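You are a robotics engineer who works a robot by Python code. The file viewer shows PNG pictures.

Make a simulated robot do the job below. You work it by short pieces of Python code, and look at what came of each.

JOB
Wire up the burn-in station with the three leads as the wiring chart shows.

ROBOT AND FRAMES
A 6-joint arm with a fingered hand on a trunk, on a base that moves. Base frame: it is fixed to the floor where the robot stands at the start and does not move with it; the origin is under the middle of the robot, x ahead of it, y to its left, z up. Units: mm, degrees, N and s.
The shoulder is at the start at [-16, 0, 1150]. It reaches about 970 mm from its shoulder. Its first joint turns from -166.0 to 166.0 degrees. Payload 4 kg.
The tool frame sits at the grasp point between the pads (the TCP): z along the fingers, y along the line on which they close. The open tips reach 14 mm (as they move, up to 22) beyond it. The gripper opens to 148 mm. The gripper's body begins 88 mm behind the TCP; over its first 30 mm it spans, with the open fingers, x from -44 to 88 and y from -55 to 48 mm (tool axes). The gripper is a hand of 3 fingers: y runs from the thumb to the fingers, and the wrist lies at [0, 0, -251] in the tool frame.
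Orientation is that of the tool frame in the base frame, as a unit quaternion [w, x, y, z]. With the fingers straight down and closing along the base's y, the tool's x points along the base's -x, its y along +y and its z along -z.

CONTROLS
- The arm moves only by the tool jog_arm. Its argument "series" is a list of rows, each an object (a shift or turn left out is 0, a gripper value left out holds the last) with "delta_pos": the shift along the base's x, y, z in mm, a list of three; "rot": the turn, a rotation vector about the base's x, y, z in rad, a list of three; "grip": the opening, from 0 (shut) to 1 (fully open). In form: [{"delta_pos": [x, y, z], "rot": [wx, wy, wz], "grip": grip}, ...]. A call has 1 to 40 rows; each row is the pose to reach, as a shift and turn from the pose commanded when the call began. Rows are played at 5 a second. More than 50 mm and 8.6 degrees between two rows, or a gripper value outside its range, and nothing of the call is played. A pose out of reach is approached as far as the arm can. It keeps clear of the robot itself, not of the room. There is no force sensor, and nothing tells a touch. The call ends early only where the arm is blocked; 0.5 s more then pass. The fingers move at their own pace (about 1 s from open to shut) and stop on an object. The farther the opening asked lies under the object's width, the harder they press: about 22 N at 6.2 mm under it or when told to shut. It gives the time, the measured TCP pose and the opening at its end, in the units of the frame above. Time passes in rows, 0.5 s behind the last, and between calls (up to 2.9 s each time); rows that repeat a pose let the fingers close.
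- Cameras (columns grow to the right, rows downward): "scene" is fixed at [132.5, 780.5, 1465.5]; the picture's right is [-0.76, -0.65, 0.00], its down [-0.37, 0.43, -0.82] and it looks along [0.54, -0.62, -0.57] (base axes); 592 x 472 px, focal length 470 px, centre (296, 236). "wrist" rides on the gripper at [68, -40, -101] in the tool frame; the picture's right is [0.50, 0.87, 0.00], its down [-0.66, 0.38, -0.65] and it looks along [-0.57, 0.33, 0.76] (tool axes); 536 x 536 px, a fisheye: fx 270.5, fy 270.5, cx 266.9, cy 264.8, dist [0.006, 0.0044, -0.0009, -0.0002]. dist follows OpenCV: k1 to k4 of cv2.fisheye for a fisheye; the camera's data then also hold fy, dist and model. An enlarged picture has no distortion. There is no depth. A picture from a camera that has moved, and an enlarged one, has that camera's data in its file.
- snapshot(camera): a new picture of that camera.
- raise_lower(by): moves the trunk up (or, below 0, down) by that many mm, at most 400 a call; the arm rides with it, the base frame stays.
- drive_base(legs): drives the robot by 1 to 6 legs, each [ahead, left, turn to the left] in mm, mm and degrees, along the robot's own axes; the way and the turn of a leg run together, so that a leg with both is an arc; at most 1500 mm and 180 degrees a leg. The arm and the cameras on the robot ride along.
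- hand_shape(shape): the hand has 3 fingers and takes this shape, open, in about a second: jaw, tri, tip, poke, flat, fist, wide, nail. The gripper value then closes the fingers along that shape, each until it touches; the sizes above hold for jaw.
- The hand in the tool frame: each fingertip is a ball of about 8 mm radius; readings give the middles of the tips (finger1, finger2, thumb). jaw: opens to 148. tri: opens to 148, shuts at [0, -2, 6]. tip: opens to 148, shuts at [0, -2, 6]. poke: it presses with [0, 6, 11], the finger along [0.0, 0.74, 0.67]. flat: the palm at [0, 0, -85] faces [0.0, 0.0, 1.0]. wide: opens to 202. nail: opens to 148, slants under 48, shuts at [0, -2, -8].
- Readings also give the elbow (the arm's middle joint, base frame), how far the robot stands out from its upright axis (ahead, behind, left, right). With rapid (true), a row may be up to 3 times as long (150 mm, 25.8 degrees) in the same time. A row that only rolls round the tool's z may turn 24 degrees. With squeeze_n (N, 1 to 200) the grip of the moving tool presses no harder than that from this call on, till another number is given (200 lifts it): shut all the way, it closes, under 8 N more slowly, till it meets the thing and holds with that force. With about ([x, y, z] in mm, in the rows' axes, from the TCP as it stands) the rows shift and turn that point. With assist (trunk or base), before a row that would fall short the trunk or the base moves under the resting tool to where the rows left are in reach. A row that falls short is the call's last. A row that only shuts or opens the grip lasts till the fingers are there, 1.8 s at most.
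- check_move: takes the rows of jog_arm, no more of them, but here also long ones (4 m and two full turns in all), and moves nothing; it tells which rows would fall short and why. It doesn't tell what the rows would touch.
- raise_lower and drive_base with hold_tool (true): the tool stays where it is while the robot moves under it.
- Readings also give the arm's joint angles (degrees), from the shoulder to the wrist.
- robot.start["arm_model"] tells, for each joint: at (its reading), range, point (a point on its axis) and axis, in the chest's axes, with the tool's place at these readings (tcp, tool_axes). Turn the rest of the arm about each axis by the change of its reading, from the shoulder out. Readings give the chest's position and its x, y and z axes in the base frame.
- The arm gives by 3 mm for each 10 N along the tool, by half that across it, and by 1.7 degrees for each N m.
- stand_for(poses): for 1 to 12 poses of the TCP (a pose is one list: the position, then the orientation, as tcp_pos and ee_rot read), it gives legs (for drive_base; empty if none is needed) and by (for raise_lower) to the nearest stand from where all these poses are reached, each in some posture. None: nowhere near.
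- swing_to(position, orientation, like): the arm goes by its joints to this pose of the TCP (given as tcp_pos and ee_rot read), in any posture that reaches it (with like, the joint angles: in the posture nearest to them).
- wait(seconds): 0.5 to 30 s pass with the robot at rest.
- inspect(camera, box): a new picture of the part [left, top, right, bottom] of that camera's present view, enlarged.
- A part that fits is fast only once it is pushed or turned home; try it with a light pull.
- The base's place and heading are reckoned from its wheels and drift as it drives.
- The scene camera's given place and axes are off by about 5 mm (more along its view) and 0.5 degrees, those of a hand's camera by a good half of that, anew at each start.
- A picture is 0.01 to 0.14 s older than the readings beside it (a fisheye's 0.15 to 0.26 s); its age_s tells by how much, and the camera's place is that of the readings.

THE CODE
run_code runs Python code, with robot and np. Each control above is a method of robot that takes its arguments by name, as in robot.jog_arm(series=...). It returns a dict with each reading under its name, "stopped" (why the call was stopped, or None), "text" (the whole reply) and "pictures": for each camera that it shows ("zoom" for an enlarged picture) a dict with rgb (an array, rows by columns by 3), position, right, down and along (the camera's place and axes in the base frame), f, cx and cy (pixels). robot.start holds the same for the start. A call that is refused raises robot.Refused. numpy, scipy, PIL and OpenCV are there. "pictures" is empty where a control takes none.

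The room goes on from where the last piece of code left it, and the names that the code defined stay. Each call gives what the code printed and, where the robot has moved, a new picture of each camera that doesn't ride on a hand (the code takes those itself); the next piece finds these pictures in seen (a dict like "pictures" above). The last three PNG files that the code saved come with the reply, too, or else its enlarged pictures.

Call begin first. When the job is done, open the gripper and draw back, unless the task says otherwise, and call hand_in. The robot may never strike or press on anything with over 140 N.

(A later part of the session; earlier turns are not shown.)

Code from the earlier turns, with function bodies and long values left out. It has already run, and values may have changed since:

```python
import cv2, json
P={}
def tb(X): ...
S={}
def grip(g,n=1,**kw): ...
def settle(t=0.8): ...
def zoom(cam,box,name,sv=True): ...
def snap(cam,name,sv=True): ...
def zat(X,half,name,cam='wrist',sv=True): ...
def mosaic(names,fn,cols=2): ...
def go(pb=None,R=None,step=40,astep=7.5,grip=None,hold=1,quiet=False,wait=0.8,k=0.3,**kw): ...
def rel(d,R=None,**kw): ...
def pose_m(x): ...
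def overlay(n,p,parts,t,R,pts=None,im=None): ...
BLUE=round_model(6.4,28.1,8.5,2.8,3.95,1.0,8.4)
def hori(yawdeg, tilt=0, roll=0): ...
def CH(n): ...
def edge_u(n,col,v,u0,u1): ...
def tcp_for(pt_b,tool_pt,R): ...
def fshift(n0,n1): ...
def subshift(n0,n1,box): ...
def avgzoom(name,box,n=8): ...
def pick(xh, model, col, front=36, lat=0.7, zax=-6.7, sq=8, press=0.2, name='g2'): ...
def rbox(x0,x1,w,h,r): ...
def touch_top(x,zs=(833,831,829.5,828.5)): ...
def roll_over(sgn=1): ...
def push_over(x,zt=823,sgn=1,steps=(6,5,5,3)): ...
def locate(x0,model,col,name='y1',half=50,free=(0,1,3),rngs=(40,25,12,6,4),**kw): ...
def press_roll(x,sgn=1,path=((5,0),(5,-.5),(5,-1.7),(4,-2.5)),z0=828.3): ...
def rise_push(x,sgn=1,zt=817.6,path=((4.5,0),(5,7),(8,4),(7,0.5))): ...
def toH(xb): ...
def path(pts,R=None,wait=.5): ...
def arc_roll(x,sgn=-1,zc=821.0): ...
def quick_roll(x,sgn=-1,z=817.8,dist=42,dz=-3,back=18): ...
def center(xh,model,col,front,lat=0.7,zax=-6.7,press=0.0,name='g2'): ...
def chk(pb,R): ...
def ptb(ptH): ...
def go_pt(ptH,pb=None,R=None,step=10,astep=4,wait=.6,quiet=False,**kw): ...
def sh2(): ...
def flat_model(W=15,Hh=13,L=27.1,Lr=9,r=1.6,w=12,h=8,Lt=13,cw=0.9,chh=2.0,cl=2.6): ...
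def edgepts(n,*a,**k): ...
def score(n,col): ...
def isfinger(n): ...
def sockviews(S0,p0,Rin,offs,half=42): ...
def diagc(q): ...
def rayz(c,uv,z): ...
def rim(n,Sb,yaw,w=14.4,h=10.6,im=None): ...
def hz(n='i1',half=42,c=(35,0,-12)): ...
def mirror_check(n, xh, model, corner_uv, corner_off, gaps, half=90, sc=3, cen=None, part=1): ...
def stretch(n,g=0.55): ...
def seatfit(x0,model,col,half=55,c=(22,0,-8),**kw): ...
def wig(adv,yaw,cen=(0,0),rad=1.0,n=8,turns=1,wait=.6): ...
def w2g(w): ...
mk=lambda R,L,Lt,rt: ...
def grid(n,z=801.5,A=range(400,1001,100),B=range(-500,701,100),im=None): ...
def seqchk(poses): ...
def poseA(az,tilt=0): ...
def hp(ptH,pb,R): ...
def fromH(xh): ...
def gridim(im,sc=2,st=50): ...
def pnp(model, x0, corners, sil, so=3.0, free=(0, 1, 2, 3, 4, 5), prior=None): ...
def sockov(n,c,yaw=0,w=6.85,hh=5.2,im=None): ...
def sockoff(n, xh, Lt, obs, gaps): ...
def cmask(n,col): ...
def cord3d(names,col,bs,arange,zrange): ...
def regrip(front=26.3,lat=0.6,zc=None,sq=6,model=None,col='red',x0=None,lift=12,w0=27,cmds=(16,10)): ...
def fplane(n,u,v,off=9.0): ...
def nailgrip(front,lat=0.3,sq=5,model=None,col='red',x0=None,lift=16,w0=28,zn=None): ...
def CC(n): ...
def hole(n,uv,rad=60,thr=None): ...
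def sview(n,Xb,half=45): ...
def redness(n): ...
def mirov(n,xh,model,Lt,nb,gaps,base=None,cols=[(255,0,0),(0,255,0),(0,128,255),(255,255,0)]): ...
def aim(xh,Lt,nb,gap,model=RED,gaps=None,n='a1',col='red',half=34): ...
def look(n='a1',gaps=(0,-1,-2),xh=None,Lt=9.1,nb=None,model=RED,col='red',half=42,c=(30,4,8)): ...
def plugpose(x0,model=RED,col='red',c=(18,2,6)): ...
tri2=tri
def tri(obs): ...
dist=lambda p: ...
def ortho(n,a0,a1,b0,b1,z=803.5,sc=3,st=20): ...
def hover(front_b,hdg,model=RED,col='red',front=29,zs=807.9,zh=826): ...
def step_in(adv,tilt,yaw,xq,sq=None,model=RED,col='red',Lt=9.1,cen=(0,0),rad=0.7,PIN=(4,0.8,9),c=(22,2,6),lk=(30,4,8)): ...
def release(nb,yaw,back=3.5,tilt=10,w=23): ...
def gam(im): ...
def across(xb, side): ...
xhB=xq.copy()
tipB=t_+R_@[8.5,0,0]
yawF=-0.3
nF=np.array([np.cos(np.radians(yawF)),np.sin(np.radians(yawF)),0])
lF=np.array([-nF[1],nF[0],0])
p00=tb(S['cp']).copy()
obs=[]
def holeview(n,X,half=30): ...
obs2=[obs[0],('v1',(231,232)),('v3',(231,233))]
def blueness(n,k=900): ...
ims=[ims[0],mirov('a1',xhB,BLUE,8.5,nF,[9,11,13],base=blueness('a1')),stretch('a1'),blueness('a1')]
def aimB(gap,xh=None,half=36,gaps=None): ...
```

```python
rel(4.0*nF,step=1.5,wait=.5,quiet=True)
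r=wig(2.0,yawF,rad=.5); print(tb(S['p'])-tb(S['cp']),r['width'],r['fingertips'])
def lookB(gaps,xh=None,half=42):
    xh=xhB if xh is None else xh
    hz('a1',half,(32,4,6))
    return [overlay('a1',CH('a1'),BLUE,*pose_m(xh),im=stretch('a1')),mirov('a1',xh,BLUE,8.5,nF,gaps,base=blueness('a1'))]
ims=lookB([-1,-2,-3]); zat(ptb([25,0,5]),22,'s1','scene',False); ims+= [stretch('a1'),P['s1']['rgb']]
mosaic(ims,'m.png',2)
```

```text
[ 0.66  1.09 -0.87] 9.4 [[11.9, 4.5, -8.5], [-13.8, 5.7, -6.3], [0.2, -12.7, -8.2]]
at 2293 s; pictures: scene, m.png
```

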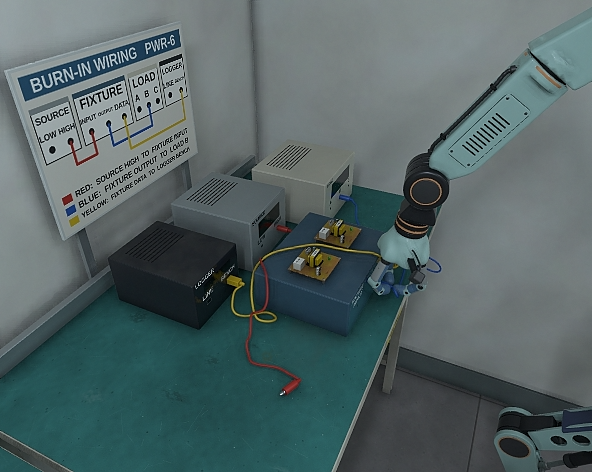

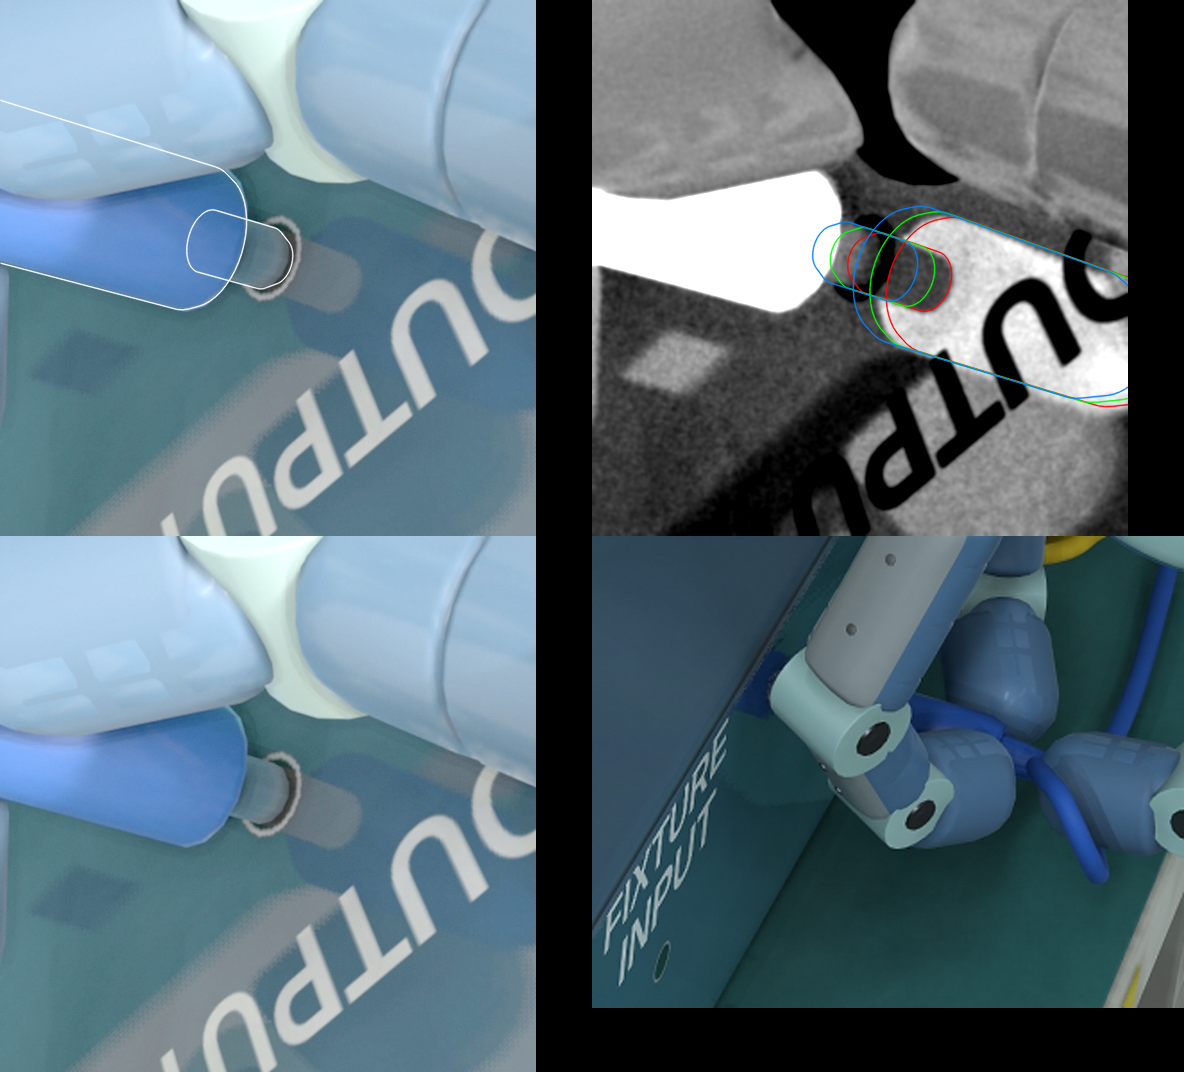

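```python
grip(0,2,squeeze_n=9)
r=wig(1.8,yawF,rad=.6); print(tb(S['p'])-tb(S['cp']),r['width'],r['fingertips'])
ims=lookB([-2,-3,-4]); zat(ptb([25,0,5]),22,'s1','scene',False); ims+= [stretch('a1'),P['s1']['rgb']]
mosaic(ims,'m.png',2)
```

```text
[-0.92  1.87 -1.07] 9.4 [[10.4, 5.4, -8.2], [-12.3, 6.4, -8.0], [1.0, -12.8, -8.9]]
at 2296 s; pictures: scene, m.png
```

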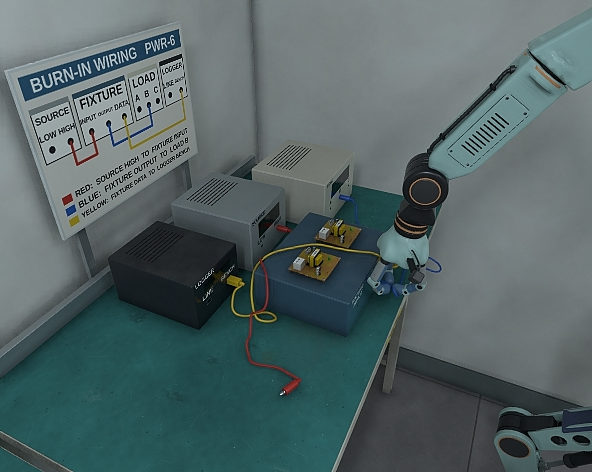

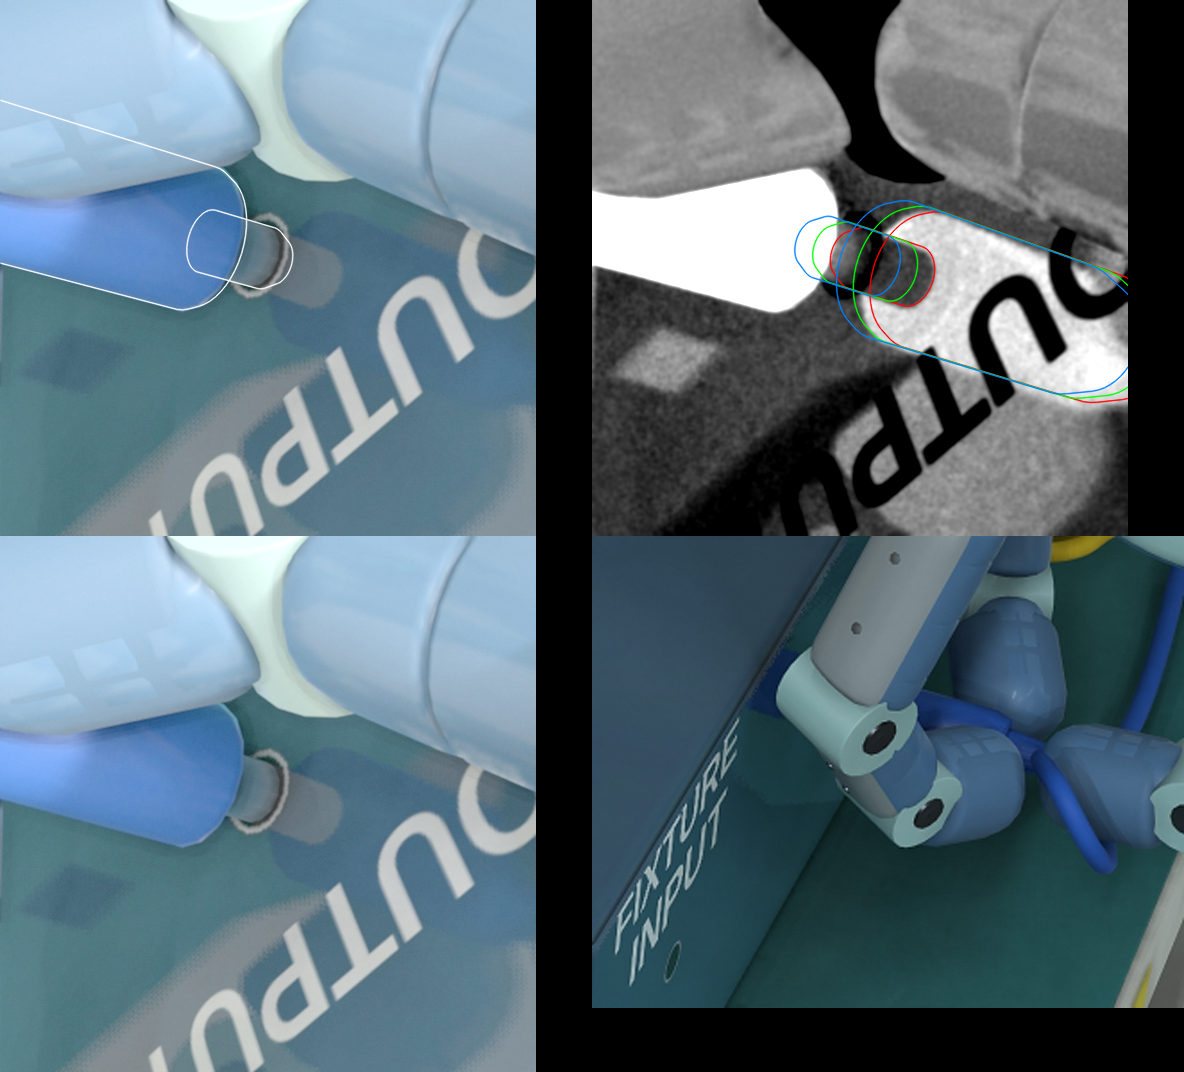

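```python
def stepB(adv,tilt,sq=None,cen=(0,0),rad=0.7,gaps=(-3,-4,-5),PIN=(4,0.8,9),xh=None):
    if sq: grip(0,2,squeeze_n=sq)
    if tilt is not None: go_pt(PIN,ptb(PIN),hori(yawF-1.5,tilt),astep=1,wait=0,quiet=True)
    r=wig(adv,yawF,cen=cen,rad=rad,n=8,wait=.8); print('err',tb(S['p'])-tb(S['cp']),r['width'],r['fingertips'],'cp',tb(S['cp']))
    ims=lookB(list(gaps),xh); hz('i1',60,(22,2,6)); zat(ptb([22,0,5]),14,'s1','scene',False)
    ims+=[overlay('i1',CH('i1'),BLUE,*pose_m(xhB if xh is None else xh),im=stretch('i1')),P['s1']['rgb']]
    mosaic(ims,'m.png',2)
stepB(1.5,None,sq=12,gaps=(-2.5,-3.5,-4.5))
```

```text
err [-1.14  0.89 -0.47] 9.0 [[10.8, 3.9, -8.4], [-13.0, 4.7, -7.7], [0.3, -11.4, -9.2]] cp [472.93  -2.28 840.47]
at 2299 s; pictures: scene, m.png
```

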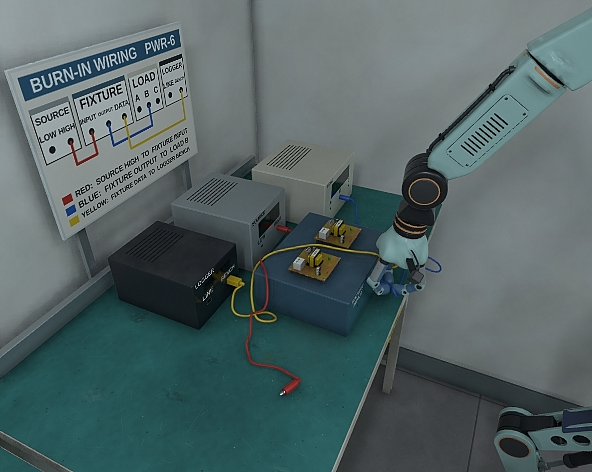

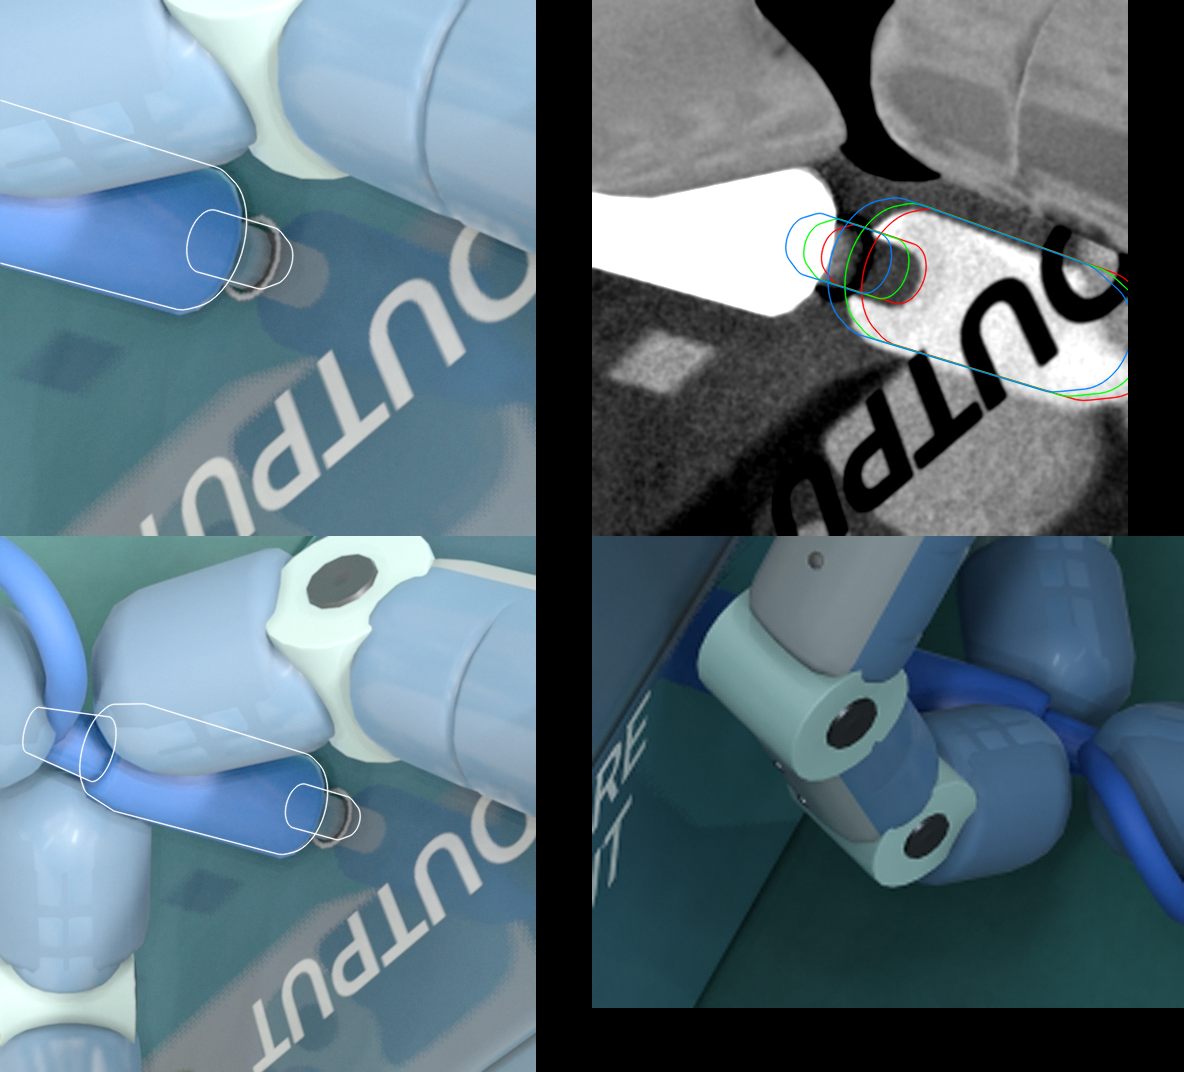

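```python
stepB(1.6,9.5,gaps=(-3.5,-4.5,-5.5))
```

```text
err [-2.3   1.85  0.19] 9.1 [[10.6, 4.4, -8.7], [-13.0, 4.7, -7.7], [0.2, -12.2, -8.5]] cp [474.78  -2.3  840.41]
at 2302 s; pictures: scene, m.png
```

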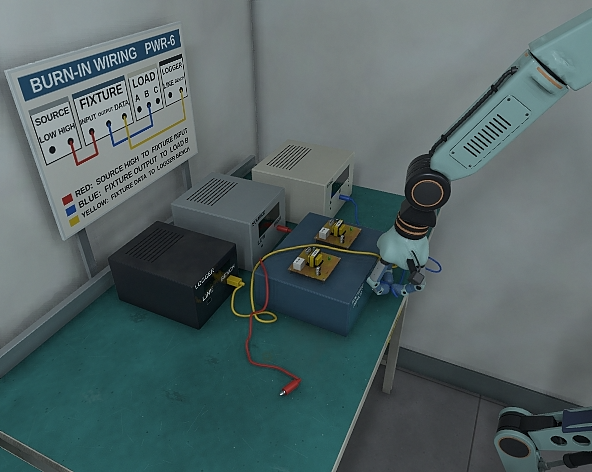

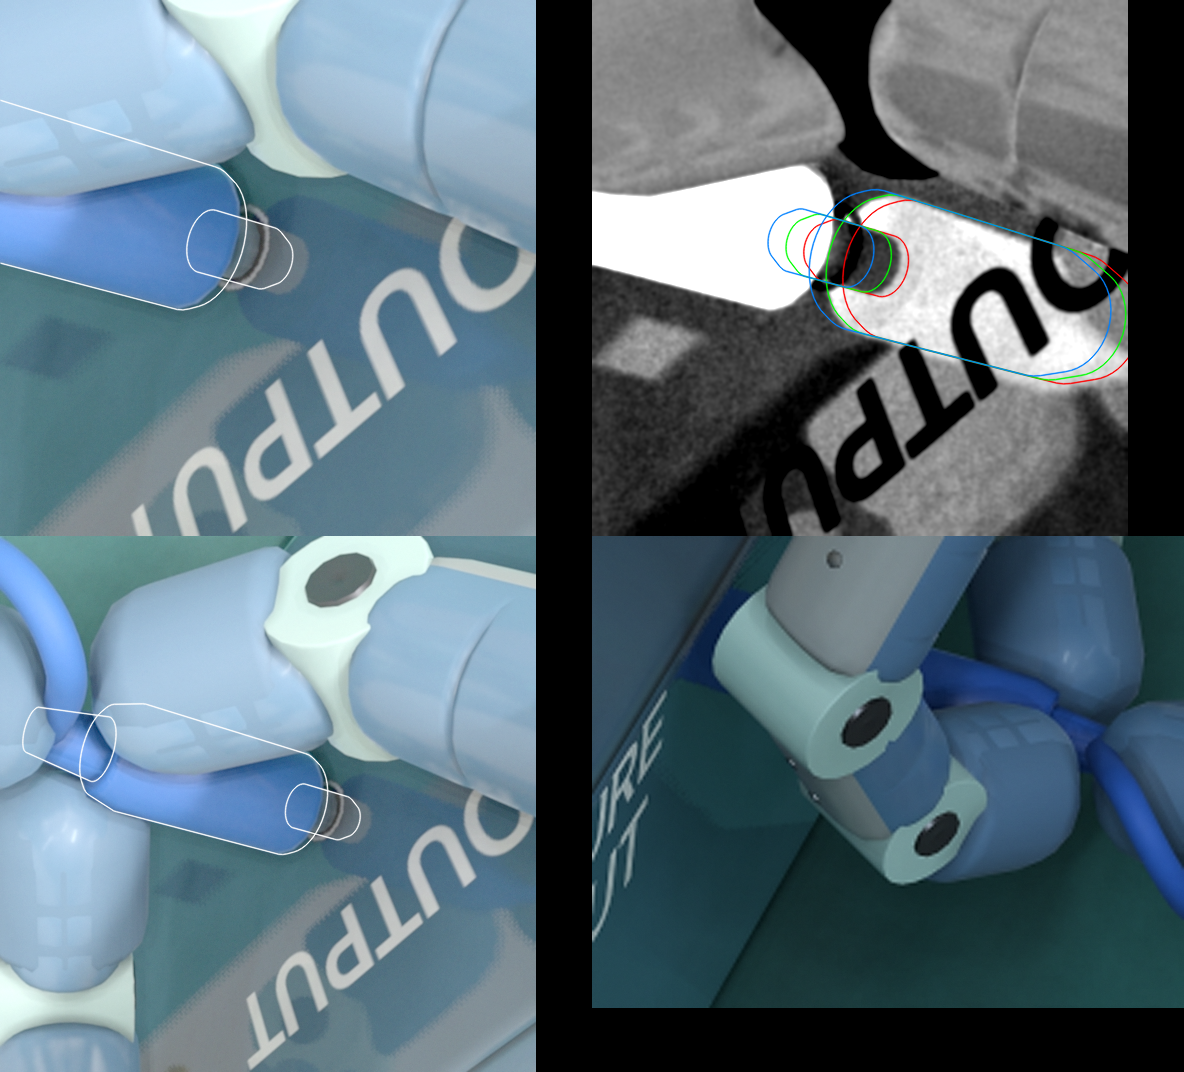

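```python
stepB(1.6,10.5,gaps=(-4.5,-5.5,-6.5))
```

```text
err [-1.47  0.39 -2.16] 9.2 [[12.4, 3.6, -8.9], [-11.8, 4.0, -8.0], [0.2, -12.2, -8.5]] cp [476.55  -2.31 840.36]
at 2306 s; pictures: scene, m.png
```

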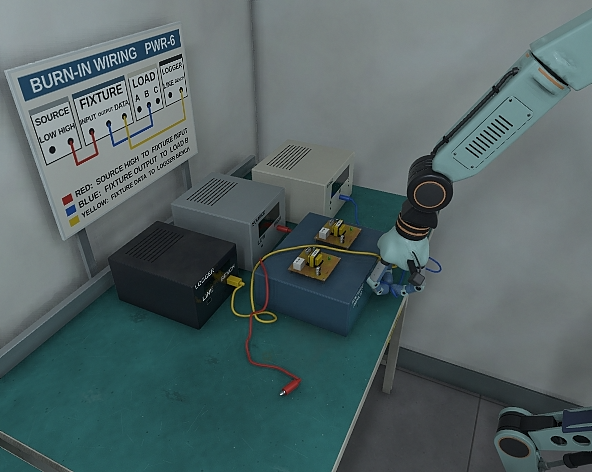

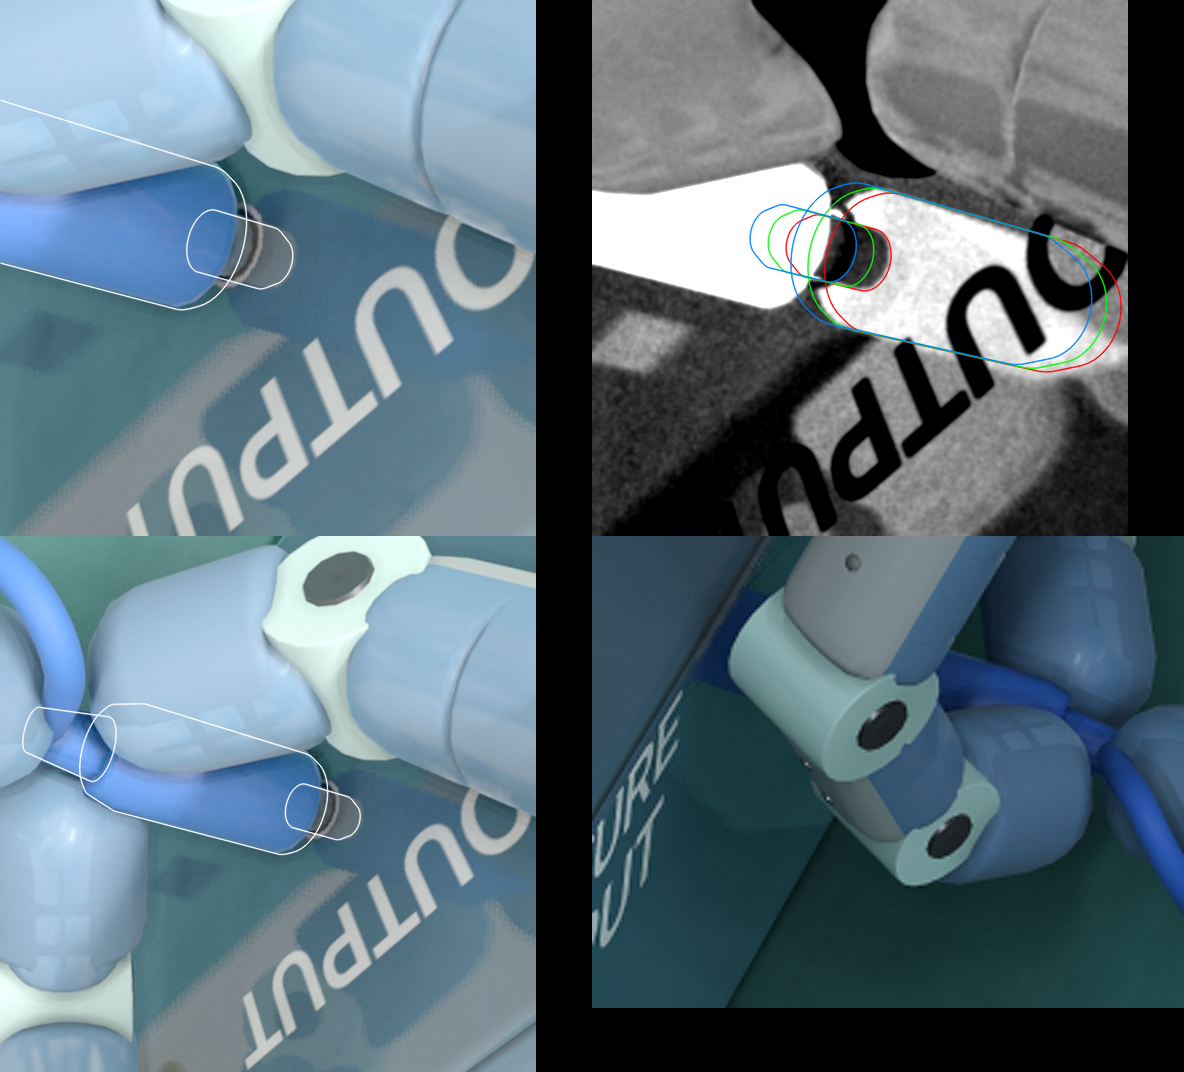

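```python
xq=xhB.copy(); xq[0]-=0.7; xq[2]+=0.1
stepB(1.6,11,gaps=(-4.5,-5.5,-6.5),xh=xq)
```

```text
err [-3.43  1.63 -1.24] 9.2 [[11.5, 2.5, -9.1], [-11.8, 4.0, -8.0], [0.2, -12.2, -8.5]] cp [478.23  -2.33 840.34]
at 2309 s; pictures: scene, m.png
```

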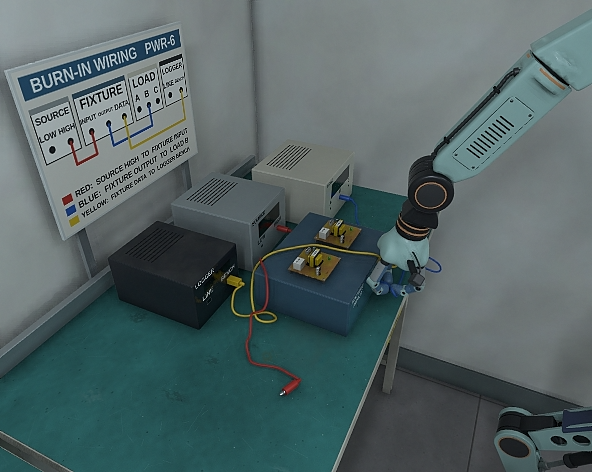

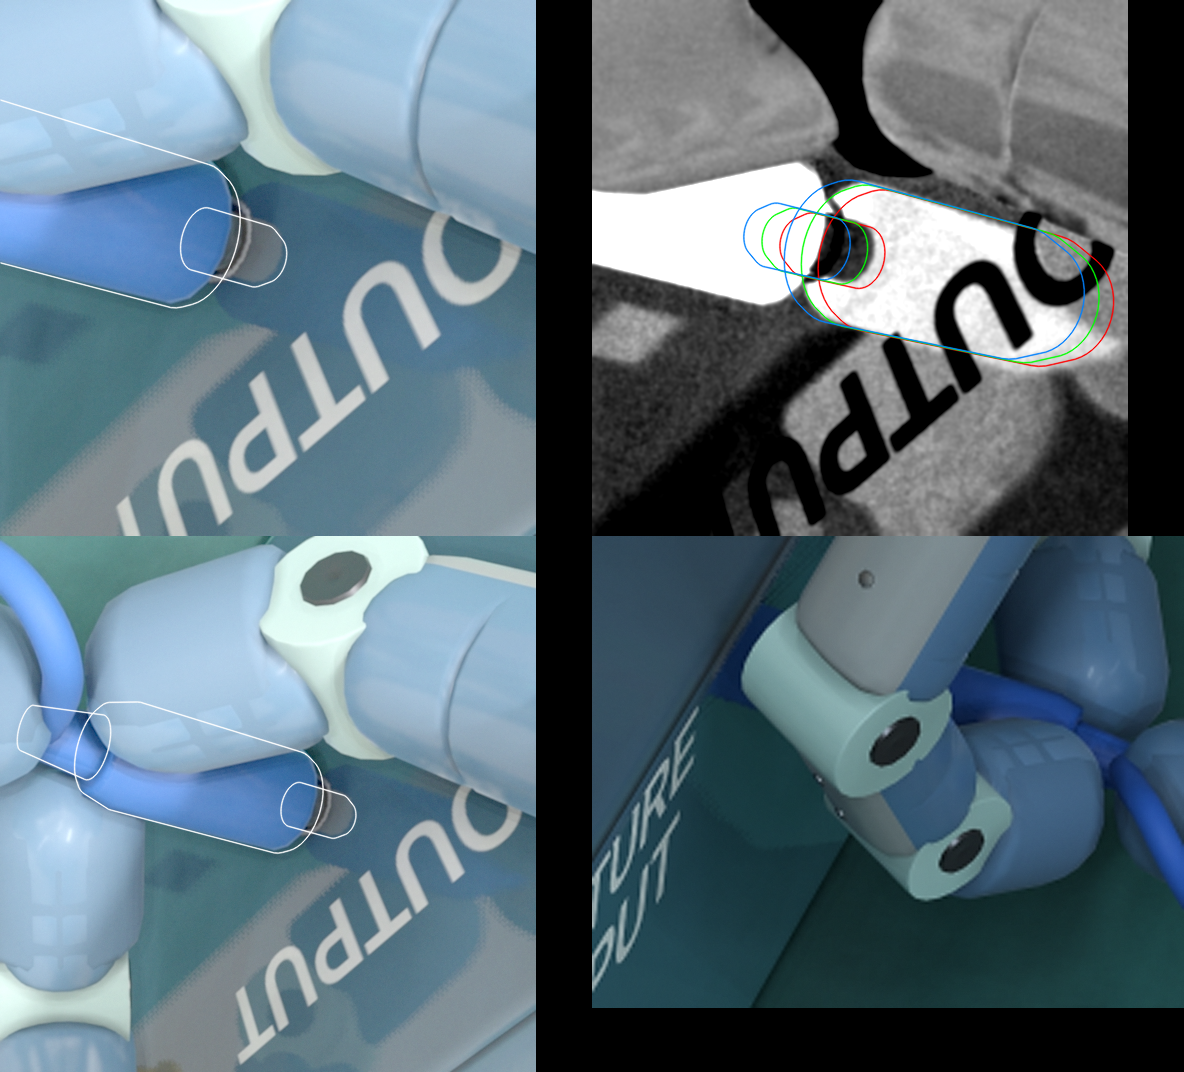

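```python
def fixref(n):
    zoom('scene',[300,270,380,340],n,False); return cv2.cvtColor(np.asarray(P[n]['rgb']),cv2.COLOR_RGB2GRAY).astype(np.float32)
F0=fixref('f0')
def fixshift():
    F=fixref('f1'); h,w=F.shape; a=F0[int(h*.45):,:int(w*.75)]; b=F[int(h*.45):,:int(w*.75)]
    print('fixture shift px',cv2.phaseCorrelate(cv2.GaussianBlur(a,(0,0),2),cv2.GaussianBlur(b,(0,0),2),cv2.createHanningWindow(a.shape[::-1],cv2.CV_32F)))
xq=xhB.copy(); xq[0]-=1.6; xq[2]+=0.1
stepB(1.6,11.5,gaps=(-5,-6,-7),xh=xq); fixshift()
```

```text
err [-3.85  1.69 -1.23] 9.3 [[12.0, 3.1, -9.0], [-11.8, 4.0, -8.0], [0.2, -12.2, -8.5]] cp [479.91  -2.34 840.33]
fixture shift px ((-0.02906128796425378, 0.0028921576546565575), 0.6109614760159465)
at 2312 s; pictures: scene, m.png
```

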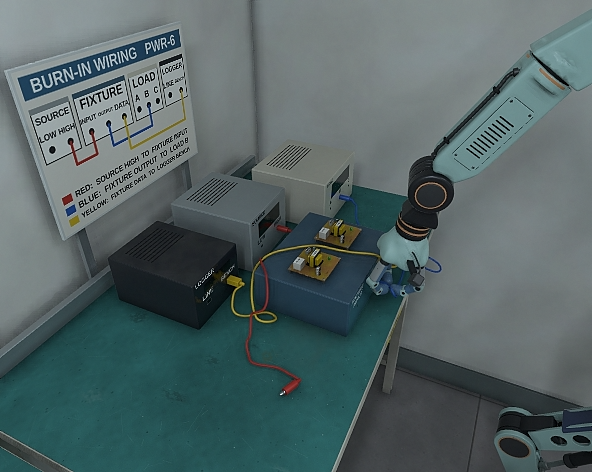

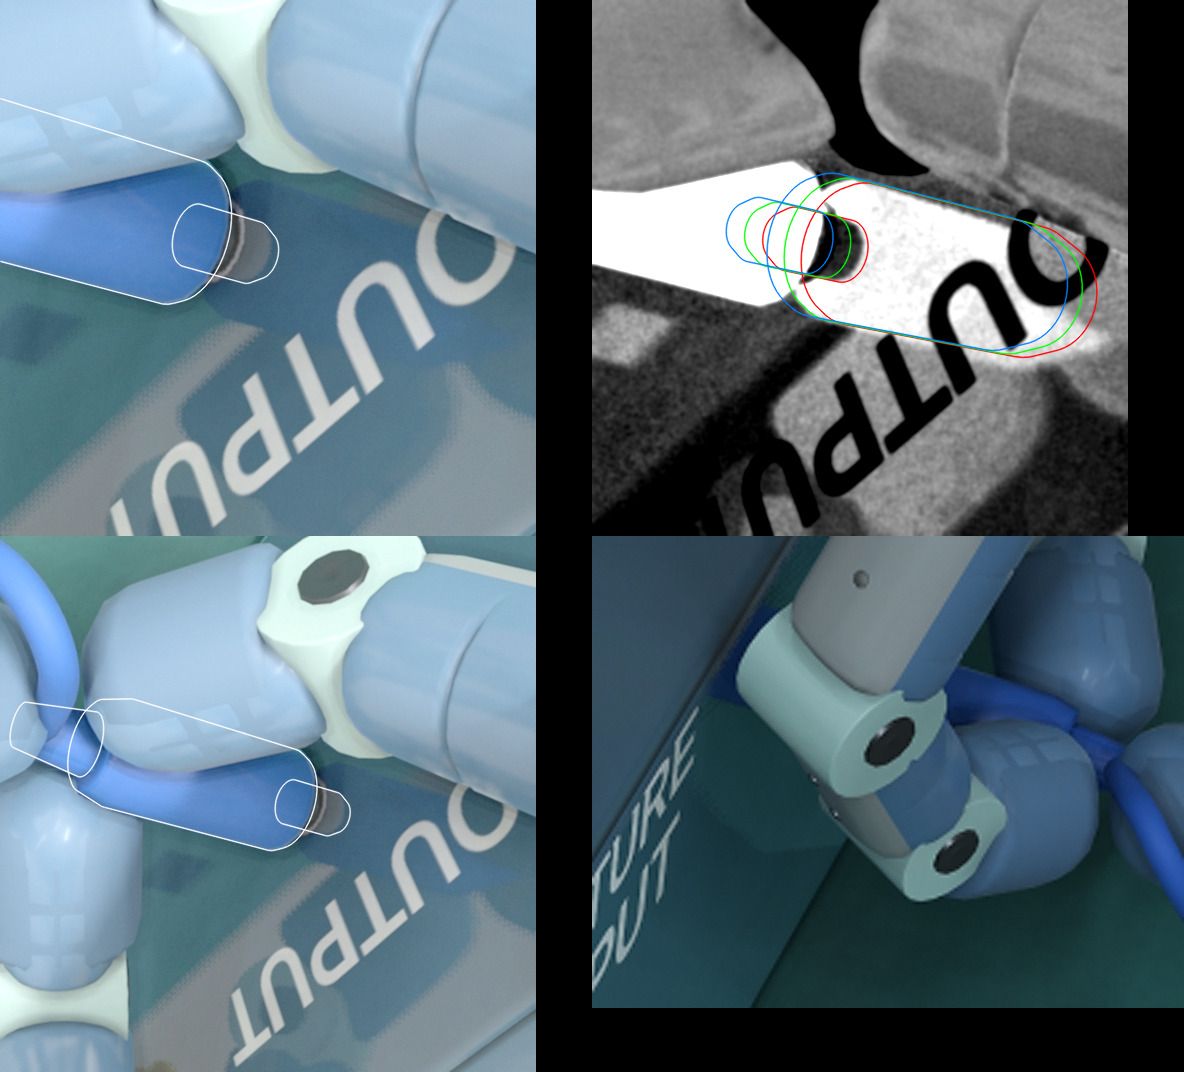

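```python
xq=xhB.copy(); xq[0]-=1.9; xq[2]+=0.0; xq[4]=np.radians(11)
stepB(1.6,13,gaps=(-6,-7,-8),xh=xq); fixshift()
```

```text
err [-3.35  0.83 -1.27] 9.4 [[11.8, 3.0, -8.4], [-11.8, 4.0, -8.0], [0.2, -12.2, -8.5]] cp [481.76  -2.35 840.27]
fixture shift px ((-0.04081666308874787, 0.04380849386367913), 0.6204346004533179)
at 2315 s; pictures: scene, m.png
```

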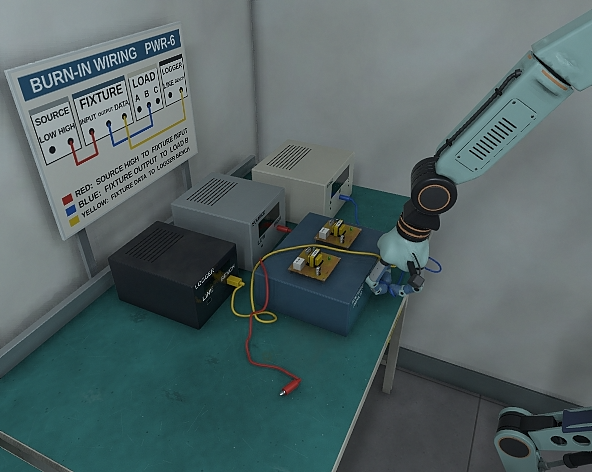

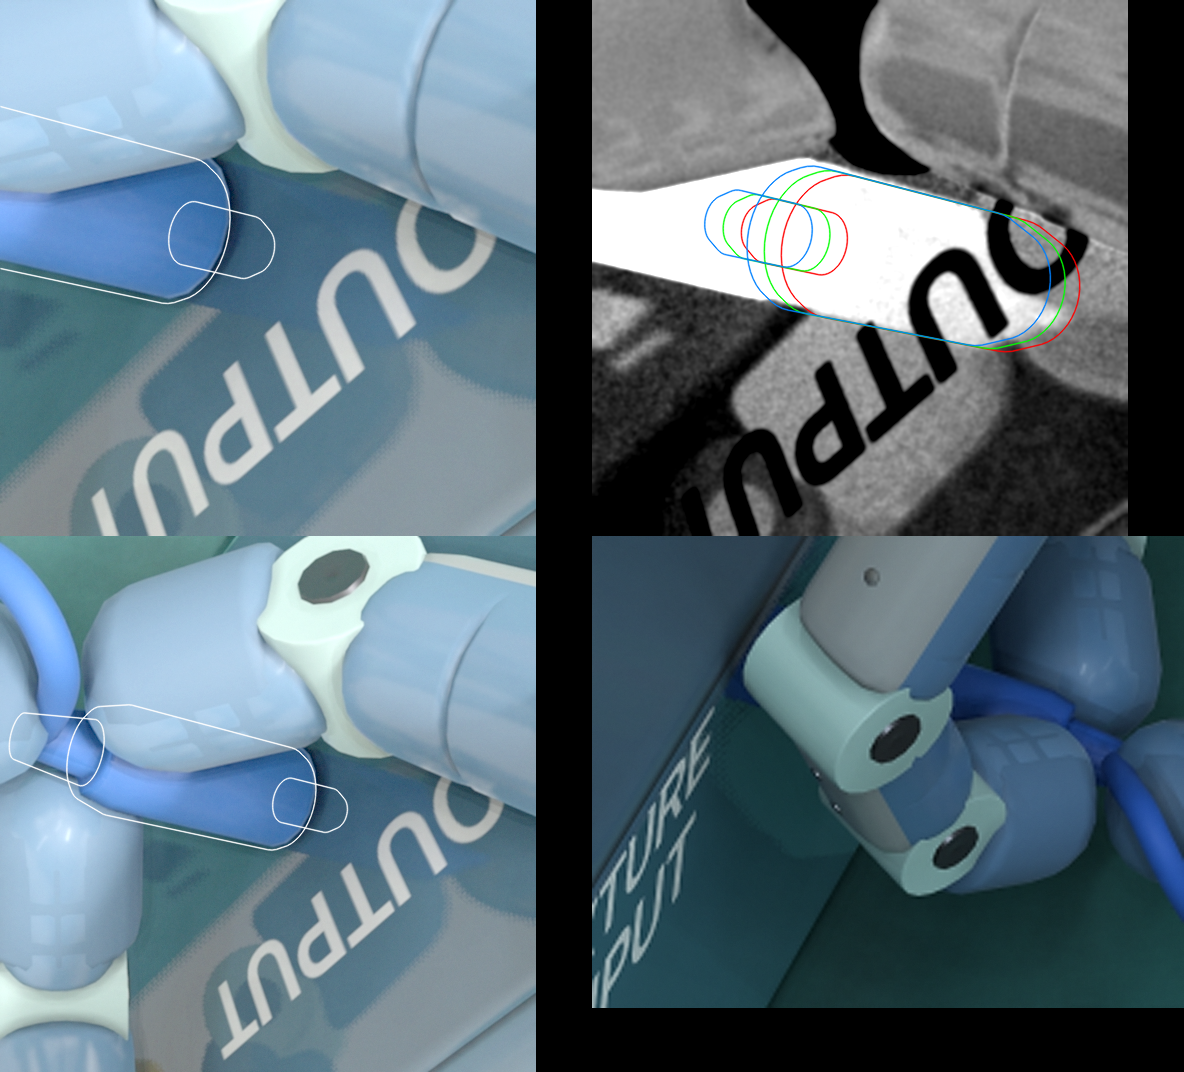

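```python
A_prev=stretch('a1').copy()
stepB(1.3,13.5,gaps=(-7.5,-8.5),xh=xq,rad=.5); fixshift()
```

```text
err [-4.09  0.55 -2.46] 9.4 [[11.8, 3.0, -8.4], [-11.8, 4.0, -8.0], [0.2, -12.2, -8.5]] cp [483.15  -2.36 840.26]
fixture shift px ((-0.019396462866978936, -0.014019583945525937), 0.6168078623328189)
at 2318 s; pictures: scene, m.png
```

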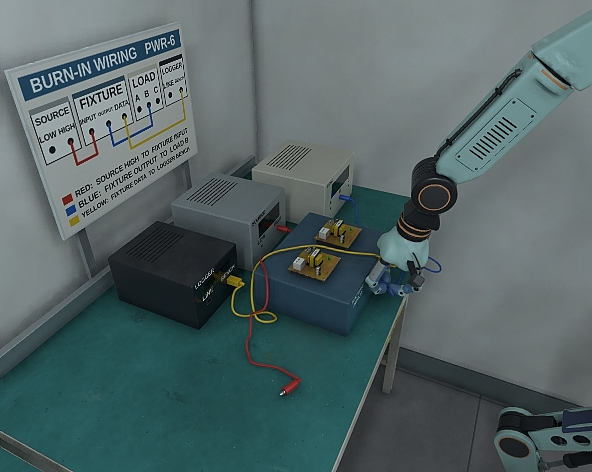

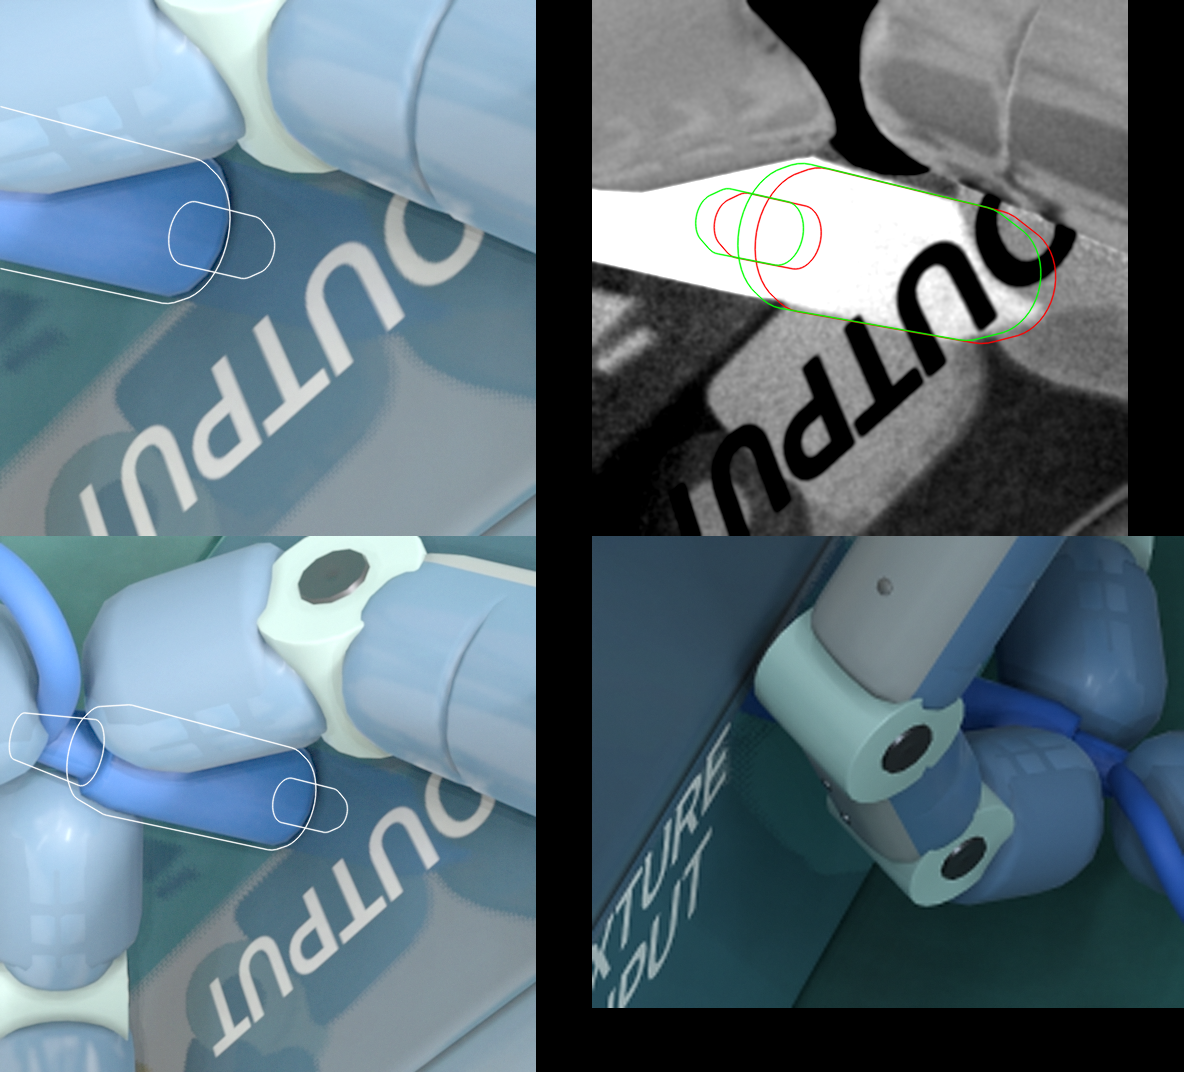

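```python
A_prev=stretch('a1').copy()
r=rel(1.0*nF,step=1,wait=.8,quiet=True); print(tb(S['p'])-tb(S['cp']))
hz('a1',42,(32,4,6)); A=stretch('a1')
mosaic([A_prev,A,np.dstack([A_prev[...,0],A[...,0],A[...,0]])],'m.png',2); fixshift()
```

```text
[-4.9   0.5  -2.36]
fixture shift px ((-0.03314186524062279, -0.061924363260772), 0.5508897461439847)
at 2320 s; pictures: scene, m.png
```

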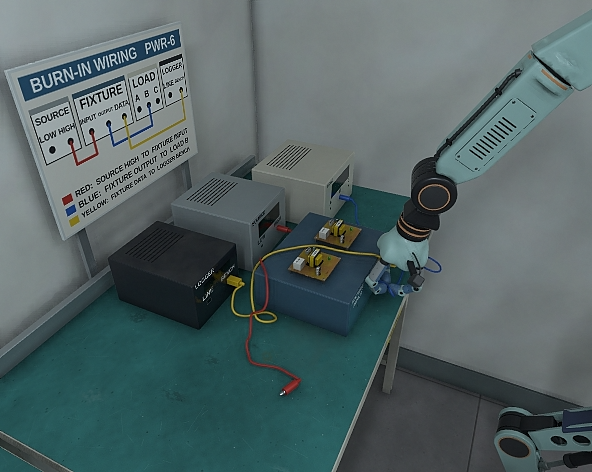

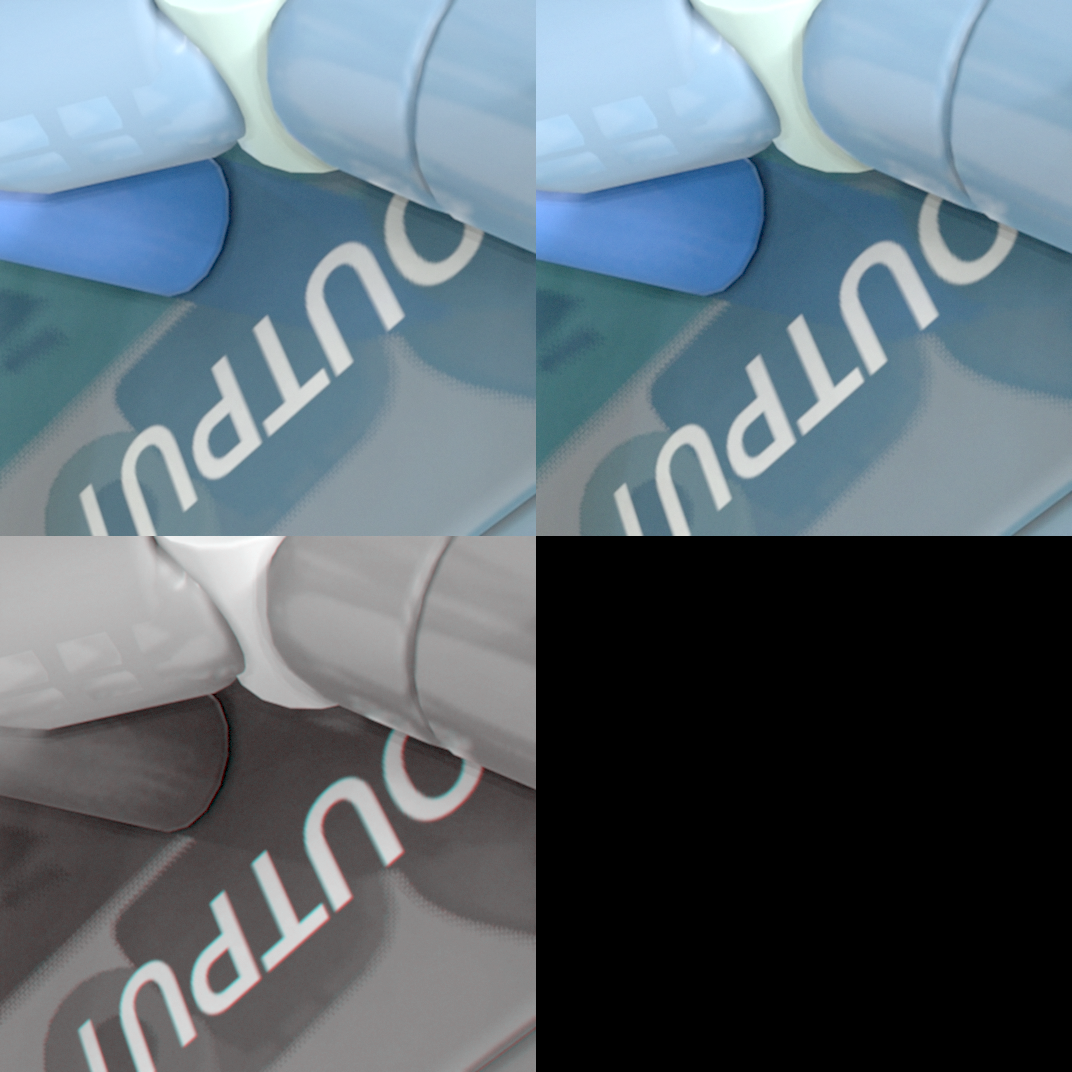

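```python
r=rel(-4.5*nF,step=1,wait=.5,quiet=True); print(tb(S['p'])-tb(S['cp']))
grip(15/148,2); r=go(tb(S['cp'])-5*nF,hori(yawF-1.5,10),step=2,astep=2,wait=0,quiet=True,k=0)
grip(23/148,2); r=settle(.5); print(r['width'],tb(S['p']),tb(S['p'])-tb(S['cp']))
hz('a1',70,(20,3,3)); zat(ptb([15,0,5]),30,'s1','scene',False)
mosaic([stretch('a1'),P['s1']['rgb']],'m.png',2)
```

```text
[-1.46  1.5  -0.76]
23.0 [474.92  -1.36 838.6 ] [ 0.27  0.96 -1.66]
at 2325 s; pictures: scene, m.png
```

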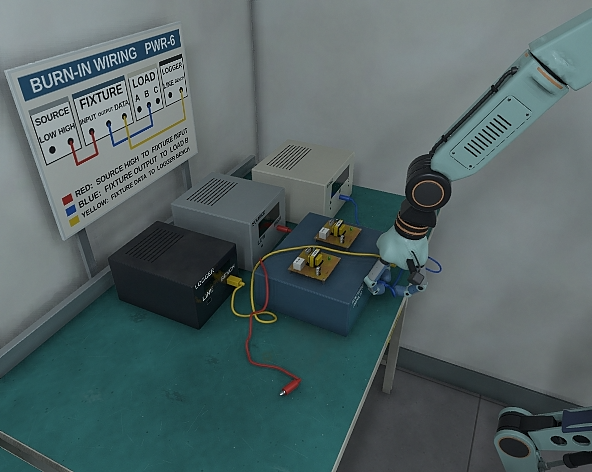

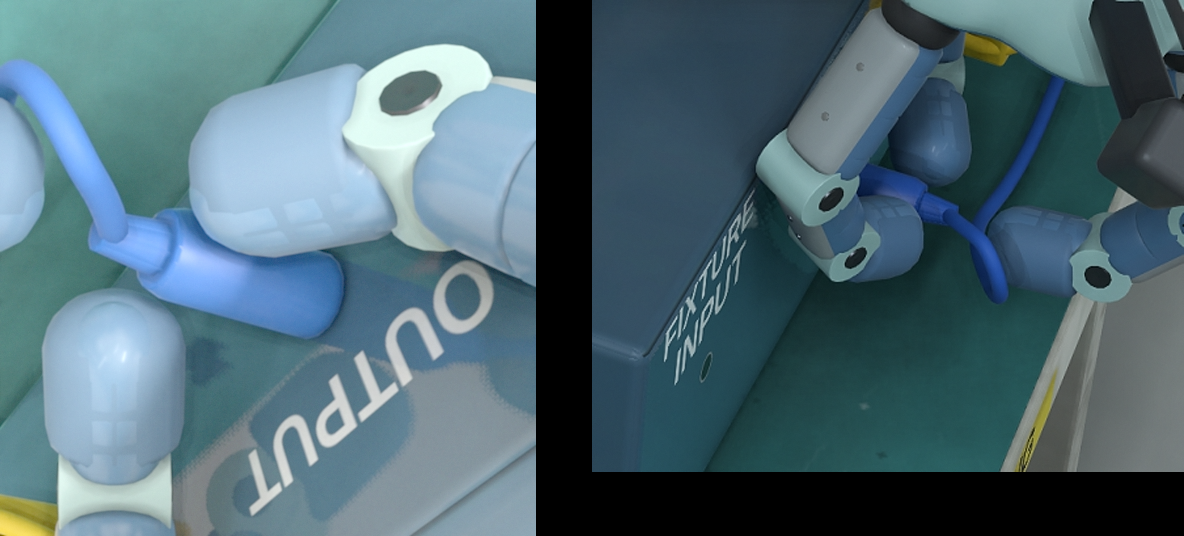

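```python
r=rel([-3,0,24],step=4,wait=.5,quiet=True); print(tb(S['p'])-tb(S['cp']))
hz('a1',80,(20,3,-15)); ims=[stretch('a1')]
r=rel([-12,10,25],step=8,wait=.5,quiet=True); print(tb(S['p'])-tb(S['cp']))
snap('wrist','w',False); ims.append(stretch('w'))
zat([490,0,846],45,'s1','scene',False); ims.append(P['s1']['rgb'])
mosaic(ims,'m.png',2)
```

```text
[ 0.64  1.92 -1.46]
[ 1.81  1.69 -0.16]
at 2329 s; pictures: scene, m.png
```

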